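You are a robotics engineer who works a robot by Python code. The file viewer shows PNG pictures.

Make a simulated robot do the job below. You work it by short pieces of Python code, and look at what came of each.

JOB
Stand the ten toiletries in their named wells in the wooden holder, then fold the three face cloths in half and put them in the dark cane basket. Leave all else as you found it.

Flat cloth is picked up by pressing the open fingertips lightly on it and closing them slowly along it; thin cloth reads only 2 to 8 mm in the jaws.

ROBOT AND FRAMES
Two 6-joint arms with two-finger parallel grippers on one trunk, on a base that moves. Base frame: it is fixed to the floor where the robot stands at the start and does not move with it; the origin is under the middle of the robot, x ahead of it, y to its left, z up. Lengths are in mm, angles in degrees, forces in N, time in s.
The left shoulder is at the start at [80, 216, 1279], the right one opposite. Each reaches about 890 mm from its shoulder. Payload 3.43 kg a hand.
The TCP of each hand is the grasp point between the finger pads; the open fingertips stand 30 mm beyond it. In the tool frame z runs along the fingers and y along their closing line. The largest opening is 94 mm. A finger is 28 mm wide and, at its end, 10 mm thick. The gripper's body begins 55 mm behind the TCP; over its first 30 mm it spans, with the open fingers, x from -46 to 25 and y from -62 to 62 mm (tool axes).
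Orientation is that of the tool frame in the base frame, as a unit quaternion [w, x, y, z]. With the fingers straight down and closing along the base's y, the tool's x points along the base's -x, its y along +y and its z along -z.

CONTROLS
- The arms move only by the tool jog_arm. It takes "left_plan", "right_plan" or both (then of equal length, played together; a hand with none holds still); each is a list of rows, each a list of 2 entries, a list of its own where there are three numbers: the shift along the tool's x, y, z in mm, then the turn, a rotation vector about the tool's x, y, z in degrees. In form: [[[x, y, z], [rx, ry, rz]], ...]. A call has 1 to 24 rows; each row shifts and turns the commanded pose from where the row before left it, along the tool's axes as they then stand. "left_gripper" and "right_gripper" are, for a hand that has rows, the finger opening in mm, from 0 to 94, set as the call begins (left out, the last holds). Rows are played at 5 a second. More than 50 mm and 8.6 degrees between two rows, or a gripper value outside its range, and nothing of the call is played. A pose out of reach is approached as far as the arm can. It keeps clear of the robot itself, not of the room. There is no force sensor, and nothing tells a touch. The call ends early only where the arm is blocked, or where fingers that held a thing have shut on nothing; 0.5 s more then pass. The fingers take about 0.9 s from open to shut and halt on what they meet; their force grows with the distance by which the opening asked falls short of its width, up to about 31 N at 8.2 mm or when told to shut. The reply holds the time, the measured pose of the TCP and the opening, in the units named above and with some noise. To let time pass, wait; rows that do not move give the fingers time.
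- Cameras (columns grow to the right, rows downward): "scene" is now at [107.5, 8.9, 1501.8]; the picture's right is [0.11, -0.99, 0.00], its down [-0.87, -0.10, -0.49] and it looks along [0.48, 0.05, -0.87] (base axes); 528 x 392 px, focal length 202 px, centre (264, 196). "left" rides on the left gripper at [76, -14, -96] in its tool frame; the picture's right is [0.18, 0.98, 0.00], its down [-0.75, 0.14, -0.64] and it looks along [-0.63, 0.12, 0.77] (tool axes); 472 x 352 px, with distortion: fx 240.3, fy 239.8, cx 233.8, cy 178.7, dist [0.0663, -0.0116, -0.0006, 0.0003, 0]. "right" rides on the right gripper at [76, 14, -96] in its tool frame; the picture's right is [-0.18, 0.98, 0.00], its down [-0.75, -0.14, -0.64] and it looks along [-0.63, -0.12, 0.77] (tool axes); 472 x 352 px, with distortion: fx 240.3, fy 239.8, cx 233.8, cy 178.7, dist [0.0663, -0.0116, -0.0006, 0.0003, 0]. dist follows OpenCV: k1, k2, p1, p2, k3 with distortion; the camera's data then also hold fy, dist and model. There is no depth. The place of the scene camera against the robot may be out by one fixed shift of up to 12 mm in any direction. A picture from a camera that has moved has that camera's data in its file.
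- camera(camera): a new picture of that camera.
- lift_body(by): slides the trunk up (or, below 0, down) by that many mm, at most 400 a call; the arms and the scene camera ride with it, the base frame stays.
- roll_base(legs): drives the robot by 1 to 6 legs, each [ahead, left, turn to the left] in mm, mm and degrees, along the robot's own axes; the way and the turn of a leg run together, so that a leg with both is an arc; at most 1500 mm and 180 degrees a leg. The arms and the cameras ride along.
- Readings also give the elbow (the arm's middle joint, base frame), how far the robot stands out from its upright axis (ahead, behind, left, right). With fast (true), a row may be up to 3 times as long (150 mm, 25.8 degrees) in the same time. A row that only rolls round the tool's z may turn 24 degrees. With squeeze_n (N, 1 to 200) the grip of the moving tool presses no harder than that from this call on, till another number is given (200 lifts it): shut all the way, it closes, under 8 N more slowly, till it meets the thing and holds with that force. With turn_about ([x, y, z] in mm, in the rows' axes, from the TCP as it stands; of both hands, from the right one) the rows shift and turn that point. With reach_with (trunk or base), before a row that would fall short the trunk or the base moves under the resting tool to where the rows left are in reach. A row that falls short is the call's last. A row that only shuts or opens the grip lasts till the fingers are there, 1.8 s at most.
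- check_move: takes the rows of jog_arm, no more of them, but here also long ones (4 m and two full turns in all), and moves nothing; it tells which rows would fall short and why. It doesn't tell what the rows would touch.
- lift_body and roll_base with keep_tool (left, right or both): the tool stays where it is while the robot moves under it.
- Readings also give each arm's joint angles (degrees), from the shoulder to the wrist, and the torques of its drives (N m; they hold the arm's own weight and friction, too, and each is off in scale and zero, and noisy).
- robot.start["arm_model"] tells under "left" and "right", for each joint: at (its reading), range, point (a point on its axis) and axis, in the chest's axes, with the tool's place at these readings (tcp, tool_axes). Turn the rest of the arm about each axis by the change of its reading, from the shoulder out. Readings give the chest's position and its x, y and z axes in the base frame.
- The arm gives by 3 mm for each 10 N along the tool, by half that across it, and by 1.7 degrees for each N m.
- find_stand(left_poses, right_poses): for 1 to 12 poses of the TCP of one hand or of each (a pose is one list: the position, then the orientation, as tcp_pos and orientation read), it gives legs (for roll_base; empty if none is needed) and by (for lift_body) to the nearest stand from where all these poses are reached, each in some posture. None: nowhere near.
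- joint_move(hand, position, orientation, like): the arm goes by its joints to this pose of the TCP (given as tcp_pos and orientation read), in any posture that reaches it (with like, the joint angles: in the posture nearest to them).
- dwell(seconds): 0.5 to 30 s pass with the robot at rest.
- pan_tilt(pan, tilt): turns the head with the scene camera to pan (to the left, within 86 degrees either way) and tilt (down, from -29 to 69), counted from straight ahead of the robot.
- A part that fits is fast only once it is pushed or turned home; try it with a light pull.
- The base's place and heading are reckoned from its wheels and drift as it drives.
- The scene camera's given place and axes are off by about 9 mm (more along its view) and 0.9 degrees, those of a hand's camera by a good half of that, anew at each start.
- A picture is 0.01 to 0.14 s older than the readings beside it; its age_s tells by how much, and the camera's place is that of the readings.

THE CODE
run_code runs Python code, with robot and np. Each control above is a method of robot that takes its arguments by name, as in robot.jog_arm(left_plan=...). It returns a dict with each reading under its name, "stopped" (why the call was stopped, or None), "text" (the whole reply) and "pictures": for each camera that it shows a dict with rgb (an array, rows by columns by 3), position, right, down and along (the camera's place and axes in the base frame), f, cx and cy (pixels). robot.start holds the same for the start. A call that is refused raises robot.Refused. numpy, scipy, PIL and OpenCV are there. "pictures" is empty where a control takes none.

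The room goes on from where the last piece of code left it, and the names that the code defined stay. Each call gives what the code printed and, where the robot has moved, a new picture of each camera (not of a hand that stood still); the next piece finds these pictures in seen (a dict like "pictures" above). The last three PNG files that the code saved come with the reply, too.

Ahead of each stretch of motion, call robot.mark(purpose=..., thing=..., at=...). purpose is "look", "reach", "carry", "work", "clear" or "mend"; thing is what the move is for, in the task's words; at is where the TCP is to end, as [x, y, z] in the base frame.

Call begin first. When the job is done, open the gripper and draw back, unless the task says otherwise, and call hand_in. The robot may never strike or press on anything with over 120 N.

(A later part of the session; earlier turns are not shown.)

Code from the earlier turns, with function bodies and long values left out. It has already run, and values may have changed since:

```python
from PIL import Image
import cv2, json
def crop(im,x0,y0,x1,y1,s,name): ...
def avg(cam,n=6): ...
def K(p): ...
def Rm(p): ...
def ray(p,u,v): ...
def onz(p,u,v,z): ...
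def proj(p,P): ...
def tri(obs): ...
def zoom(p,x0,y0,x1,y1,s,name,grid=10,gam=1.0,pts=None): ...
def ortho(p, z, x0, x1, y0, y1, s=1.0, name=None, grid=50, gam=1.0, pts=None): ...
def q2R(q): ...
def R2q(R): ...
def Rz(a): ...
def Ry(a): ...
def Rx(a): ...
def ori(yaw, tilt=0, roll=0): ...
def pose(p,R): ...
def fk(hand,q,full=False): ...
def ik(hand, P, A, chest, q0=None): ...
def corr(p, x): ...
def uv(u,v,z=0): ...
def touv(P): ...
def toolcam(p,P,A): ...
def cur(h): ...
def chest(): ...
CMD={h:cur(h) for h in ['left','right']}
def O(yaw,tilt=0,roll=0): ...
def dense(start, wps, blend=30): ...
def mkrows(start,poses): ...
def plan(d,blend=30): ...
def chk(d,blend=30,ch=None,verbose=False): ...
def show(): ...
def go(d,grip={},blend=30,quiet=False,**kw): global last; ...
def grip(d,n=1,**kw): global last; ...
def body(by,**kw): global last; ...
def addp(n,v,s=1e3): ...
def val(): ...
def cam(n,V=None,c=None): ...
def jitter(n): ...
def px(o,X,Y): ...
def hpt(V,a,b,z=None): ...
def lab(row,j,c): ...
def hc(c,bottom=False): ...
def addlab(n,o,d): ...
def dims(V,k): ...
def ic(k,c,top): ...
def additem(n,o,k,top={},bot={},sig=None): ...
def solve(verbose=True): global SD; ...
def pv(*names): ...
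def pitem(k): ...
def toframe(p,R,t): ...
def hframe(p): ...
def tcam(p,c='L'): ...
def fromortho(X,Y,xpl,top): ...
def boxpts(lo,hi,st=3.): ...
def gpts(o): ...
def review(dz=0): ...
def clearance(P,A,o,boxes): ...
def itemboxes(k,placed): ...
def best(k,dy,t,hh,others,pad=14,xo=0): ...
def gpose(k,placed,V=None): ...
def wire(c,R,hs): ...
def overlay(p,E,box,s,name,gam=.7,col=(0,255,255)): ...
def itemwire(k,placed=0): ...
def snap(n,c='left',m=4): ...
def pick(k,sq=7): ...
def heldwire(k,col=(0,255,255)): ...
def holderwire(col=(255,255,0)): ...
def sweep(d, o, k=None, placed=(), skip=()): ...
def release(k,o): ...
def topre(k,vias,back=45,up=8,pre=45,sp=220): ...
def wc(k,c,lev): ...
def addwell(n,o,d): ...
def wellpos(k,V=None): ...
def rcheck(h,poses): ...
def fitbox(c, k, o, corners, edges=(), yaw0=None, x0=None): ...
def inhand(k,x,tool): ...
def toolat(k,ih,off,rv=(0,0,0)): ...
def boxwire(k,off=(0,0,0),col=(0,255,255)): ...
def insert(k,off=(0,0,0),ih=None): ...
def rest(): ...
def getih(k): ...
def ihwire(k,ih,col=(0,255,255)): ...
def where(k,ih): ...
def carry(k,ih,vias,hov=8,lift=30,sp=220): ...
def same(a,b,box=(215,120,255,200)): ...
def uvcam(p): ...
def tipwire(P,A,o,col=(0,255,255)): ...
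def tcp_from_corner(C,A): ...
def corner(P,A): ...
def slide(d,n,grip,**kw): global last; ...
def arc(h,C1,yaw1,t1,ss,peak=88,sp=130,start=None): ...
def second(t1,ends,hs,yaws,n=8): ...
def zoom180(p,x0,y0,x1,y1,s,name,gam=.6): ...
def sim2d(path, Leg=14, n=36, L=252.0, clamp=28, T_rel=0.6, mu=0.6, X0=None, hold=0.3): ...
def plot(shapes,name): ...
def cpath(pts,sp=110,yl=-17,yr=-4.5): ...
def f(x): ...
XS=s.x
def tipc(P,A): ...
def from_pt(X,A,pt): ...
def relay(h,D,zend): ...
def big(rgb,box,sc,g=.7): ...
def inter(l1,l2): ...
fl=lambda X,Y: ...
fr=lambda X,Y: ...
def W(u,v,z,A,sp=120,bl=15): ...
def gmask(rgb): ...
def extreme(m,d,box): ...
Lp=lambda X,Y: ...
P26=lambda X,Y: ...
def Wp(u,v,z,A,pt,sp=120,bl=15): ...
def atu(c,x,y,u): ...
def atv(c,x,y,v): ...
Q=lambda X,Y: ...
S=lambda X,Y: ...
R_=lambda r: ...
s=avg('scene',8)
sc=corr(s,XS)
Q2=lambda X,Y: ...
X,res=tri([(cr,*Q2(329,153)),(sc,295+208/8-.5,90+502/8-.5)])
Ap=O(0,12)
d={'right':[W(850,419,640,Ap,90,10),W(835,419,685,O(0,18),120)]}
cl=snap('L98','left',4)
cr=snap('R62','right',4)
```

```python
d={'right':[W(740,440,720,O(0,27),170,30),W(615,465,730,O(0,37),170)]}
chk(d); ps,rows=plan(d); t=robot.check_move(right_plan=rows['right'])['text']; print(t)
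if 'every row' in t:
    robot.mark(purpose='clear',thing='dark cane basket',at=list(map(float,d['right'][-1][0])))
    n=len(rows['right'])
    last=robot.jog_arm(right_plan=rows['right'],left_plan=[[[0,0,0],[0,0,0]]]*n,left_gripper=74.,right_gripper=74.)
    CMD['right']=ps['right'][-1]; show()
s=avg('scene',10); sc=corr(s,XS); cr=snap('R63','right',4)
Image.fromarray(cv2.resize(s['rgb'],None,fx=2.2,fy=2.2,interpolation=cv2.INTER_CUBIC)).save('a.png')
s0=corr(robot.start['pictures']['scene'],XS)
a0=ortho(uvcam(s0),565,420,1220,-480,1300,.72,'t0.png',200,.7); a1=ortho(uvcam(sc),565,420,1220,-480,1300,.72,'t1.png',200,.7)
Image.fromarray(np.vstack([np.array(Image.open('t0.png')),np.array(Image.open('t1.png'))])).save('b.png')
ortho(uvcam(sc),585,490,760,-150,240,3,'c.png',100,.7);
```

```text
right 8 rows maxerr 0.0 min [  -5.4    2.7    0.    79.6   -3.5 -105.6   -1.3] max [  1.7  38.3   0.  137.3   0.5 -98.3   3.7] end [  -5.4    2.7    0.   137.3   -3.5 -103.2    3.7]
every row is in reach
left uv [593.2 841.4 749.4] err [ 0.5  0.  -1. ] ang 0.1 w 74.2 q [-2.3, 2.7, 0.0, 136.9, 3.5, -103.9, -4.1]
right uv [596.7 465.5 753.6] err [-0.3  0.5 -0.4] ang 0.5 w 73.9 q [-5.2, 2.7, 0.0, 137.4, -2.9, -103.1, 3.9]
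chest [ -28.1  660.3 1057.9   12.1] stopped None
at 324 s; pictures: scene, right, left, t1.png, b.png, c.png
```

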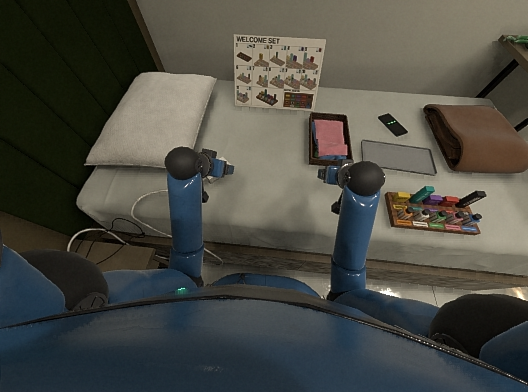

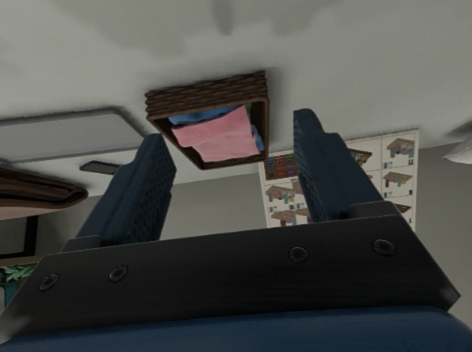

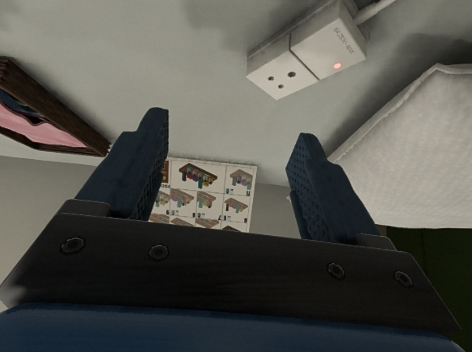

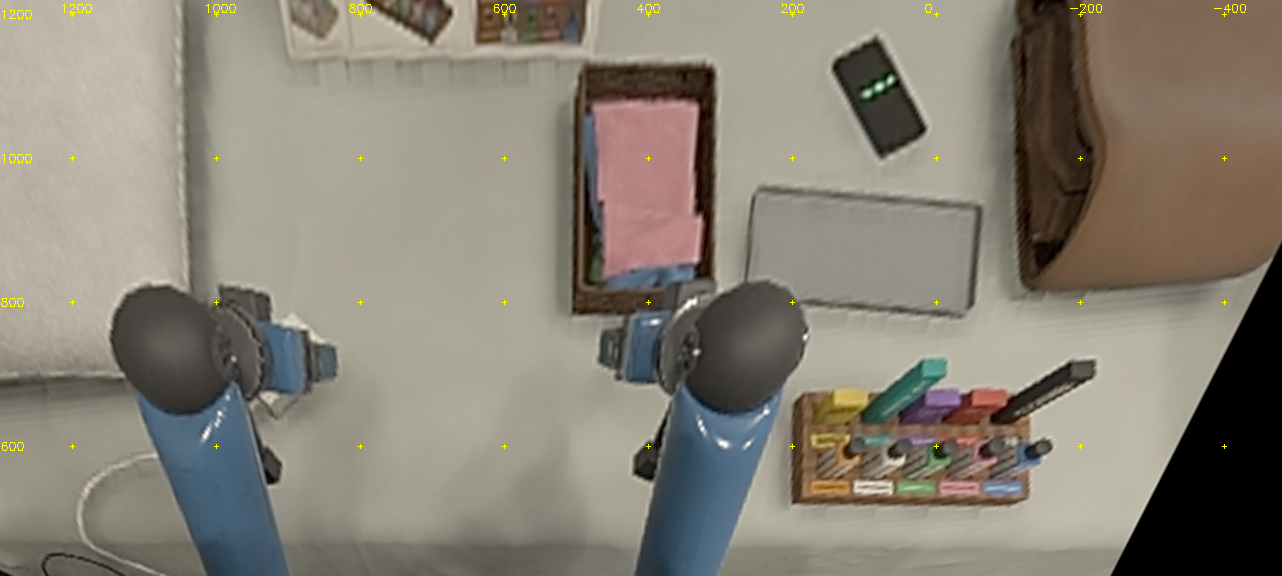

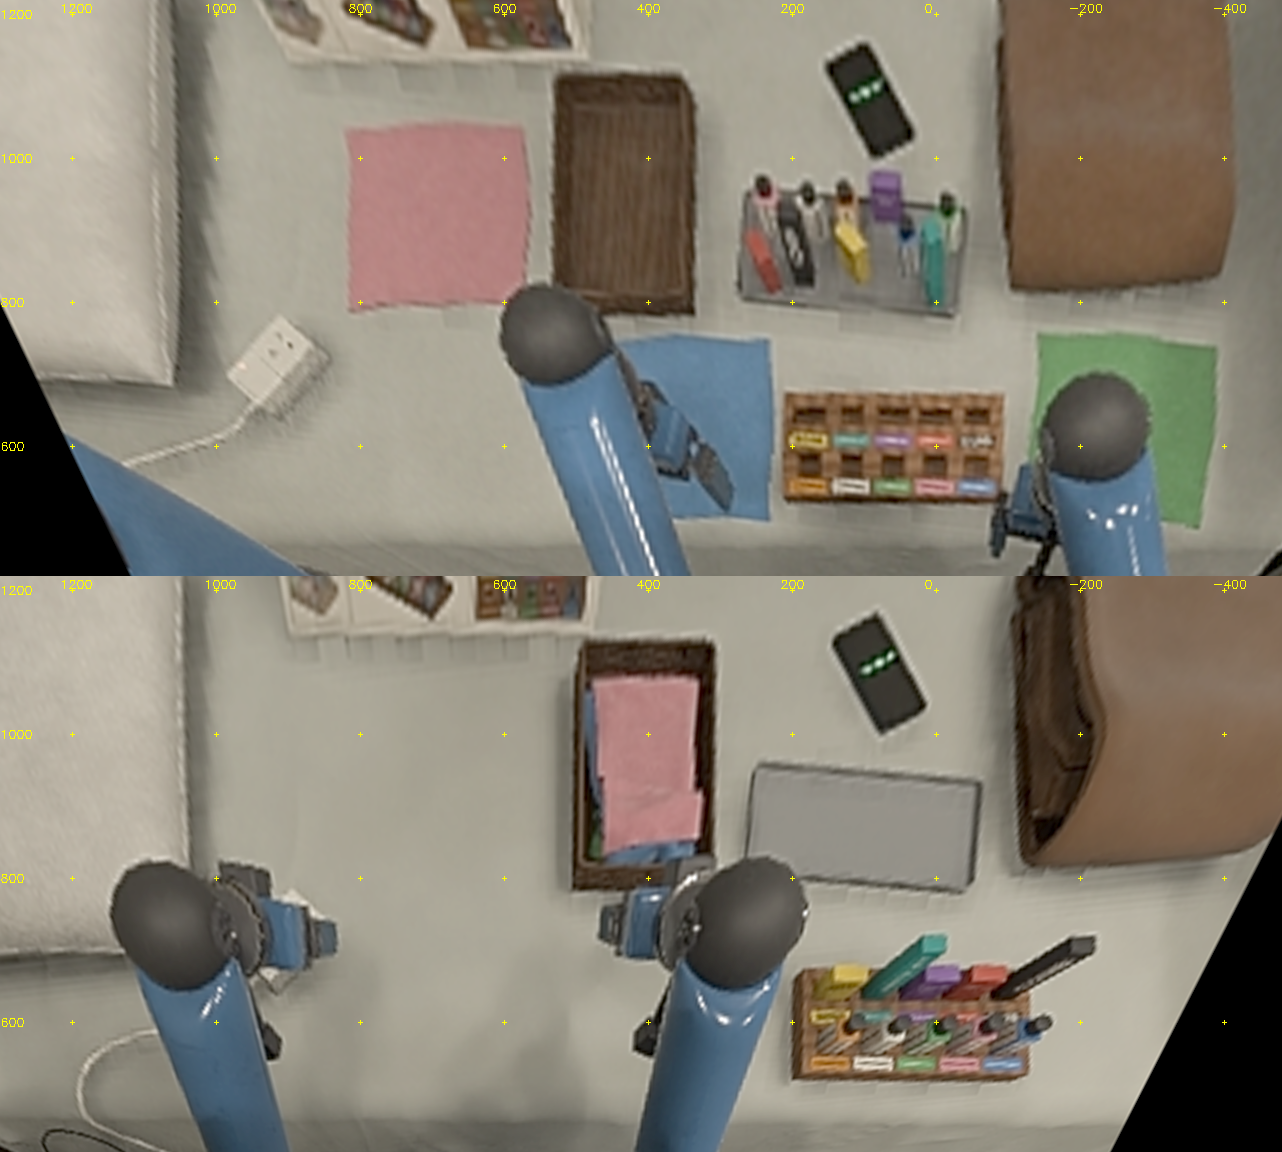

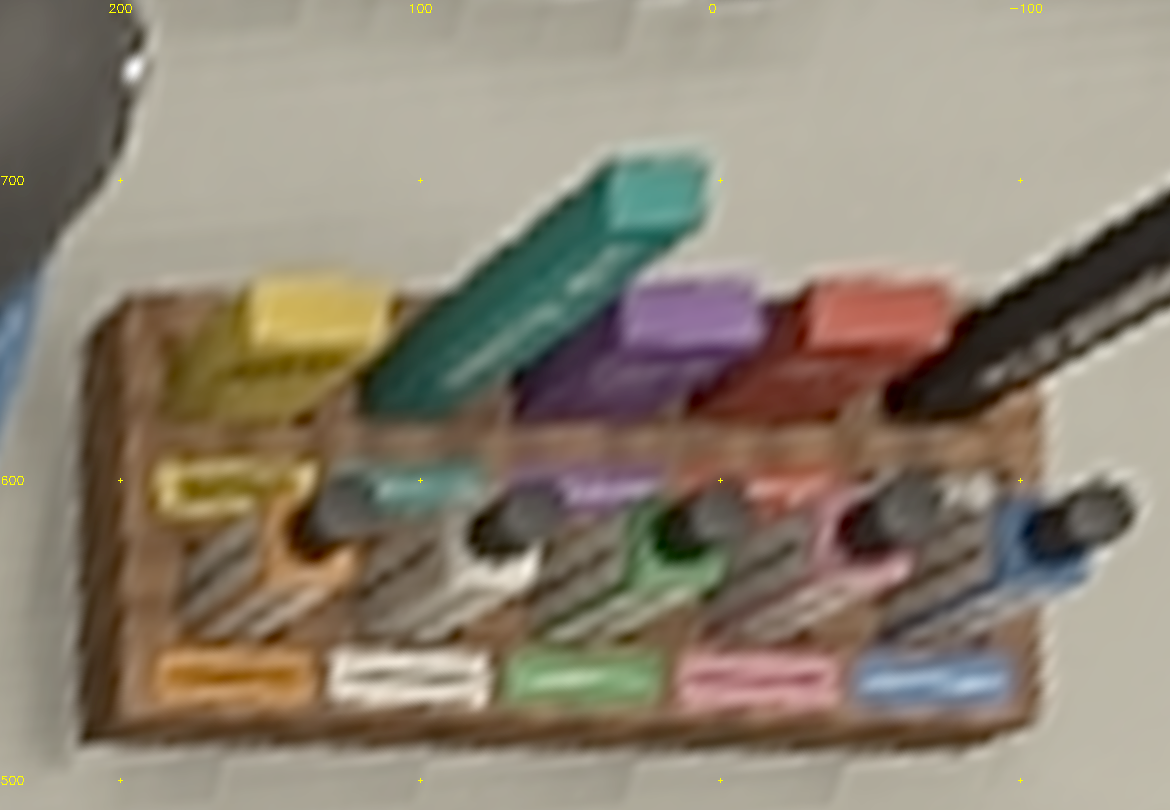

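Request:
hand_in()

```text
Handed in.
```

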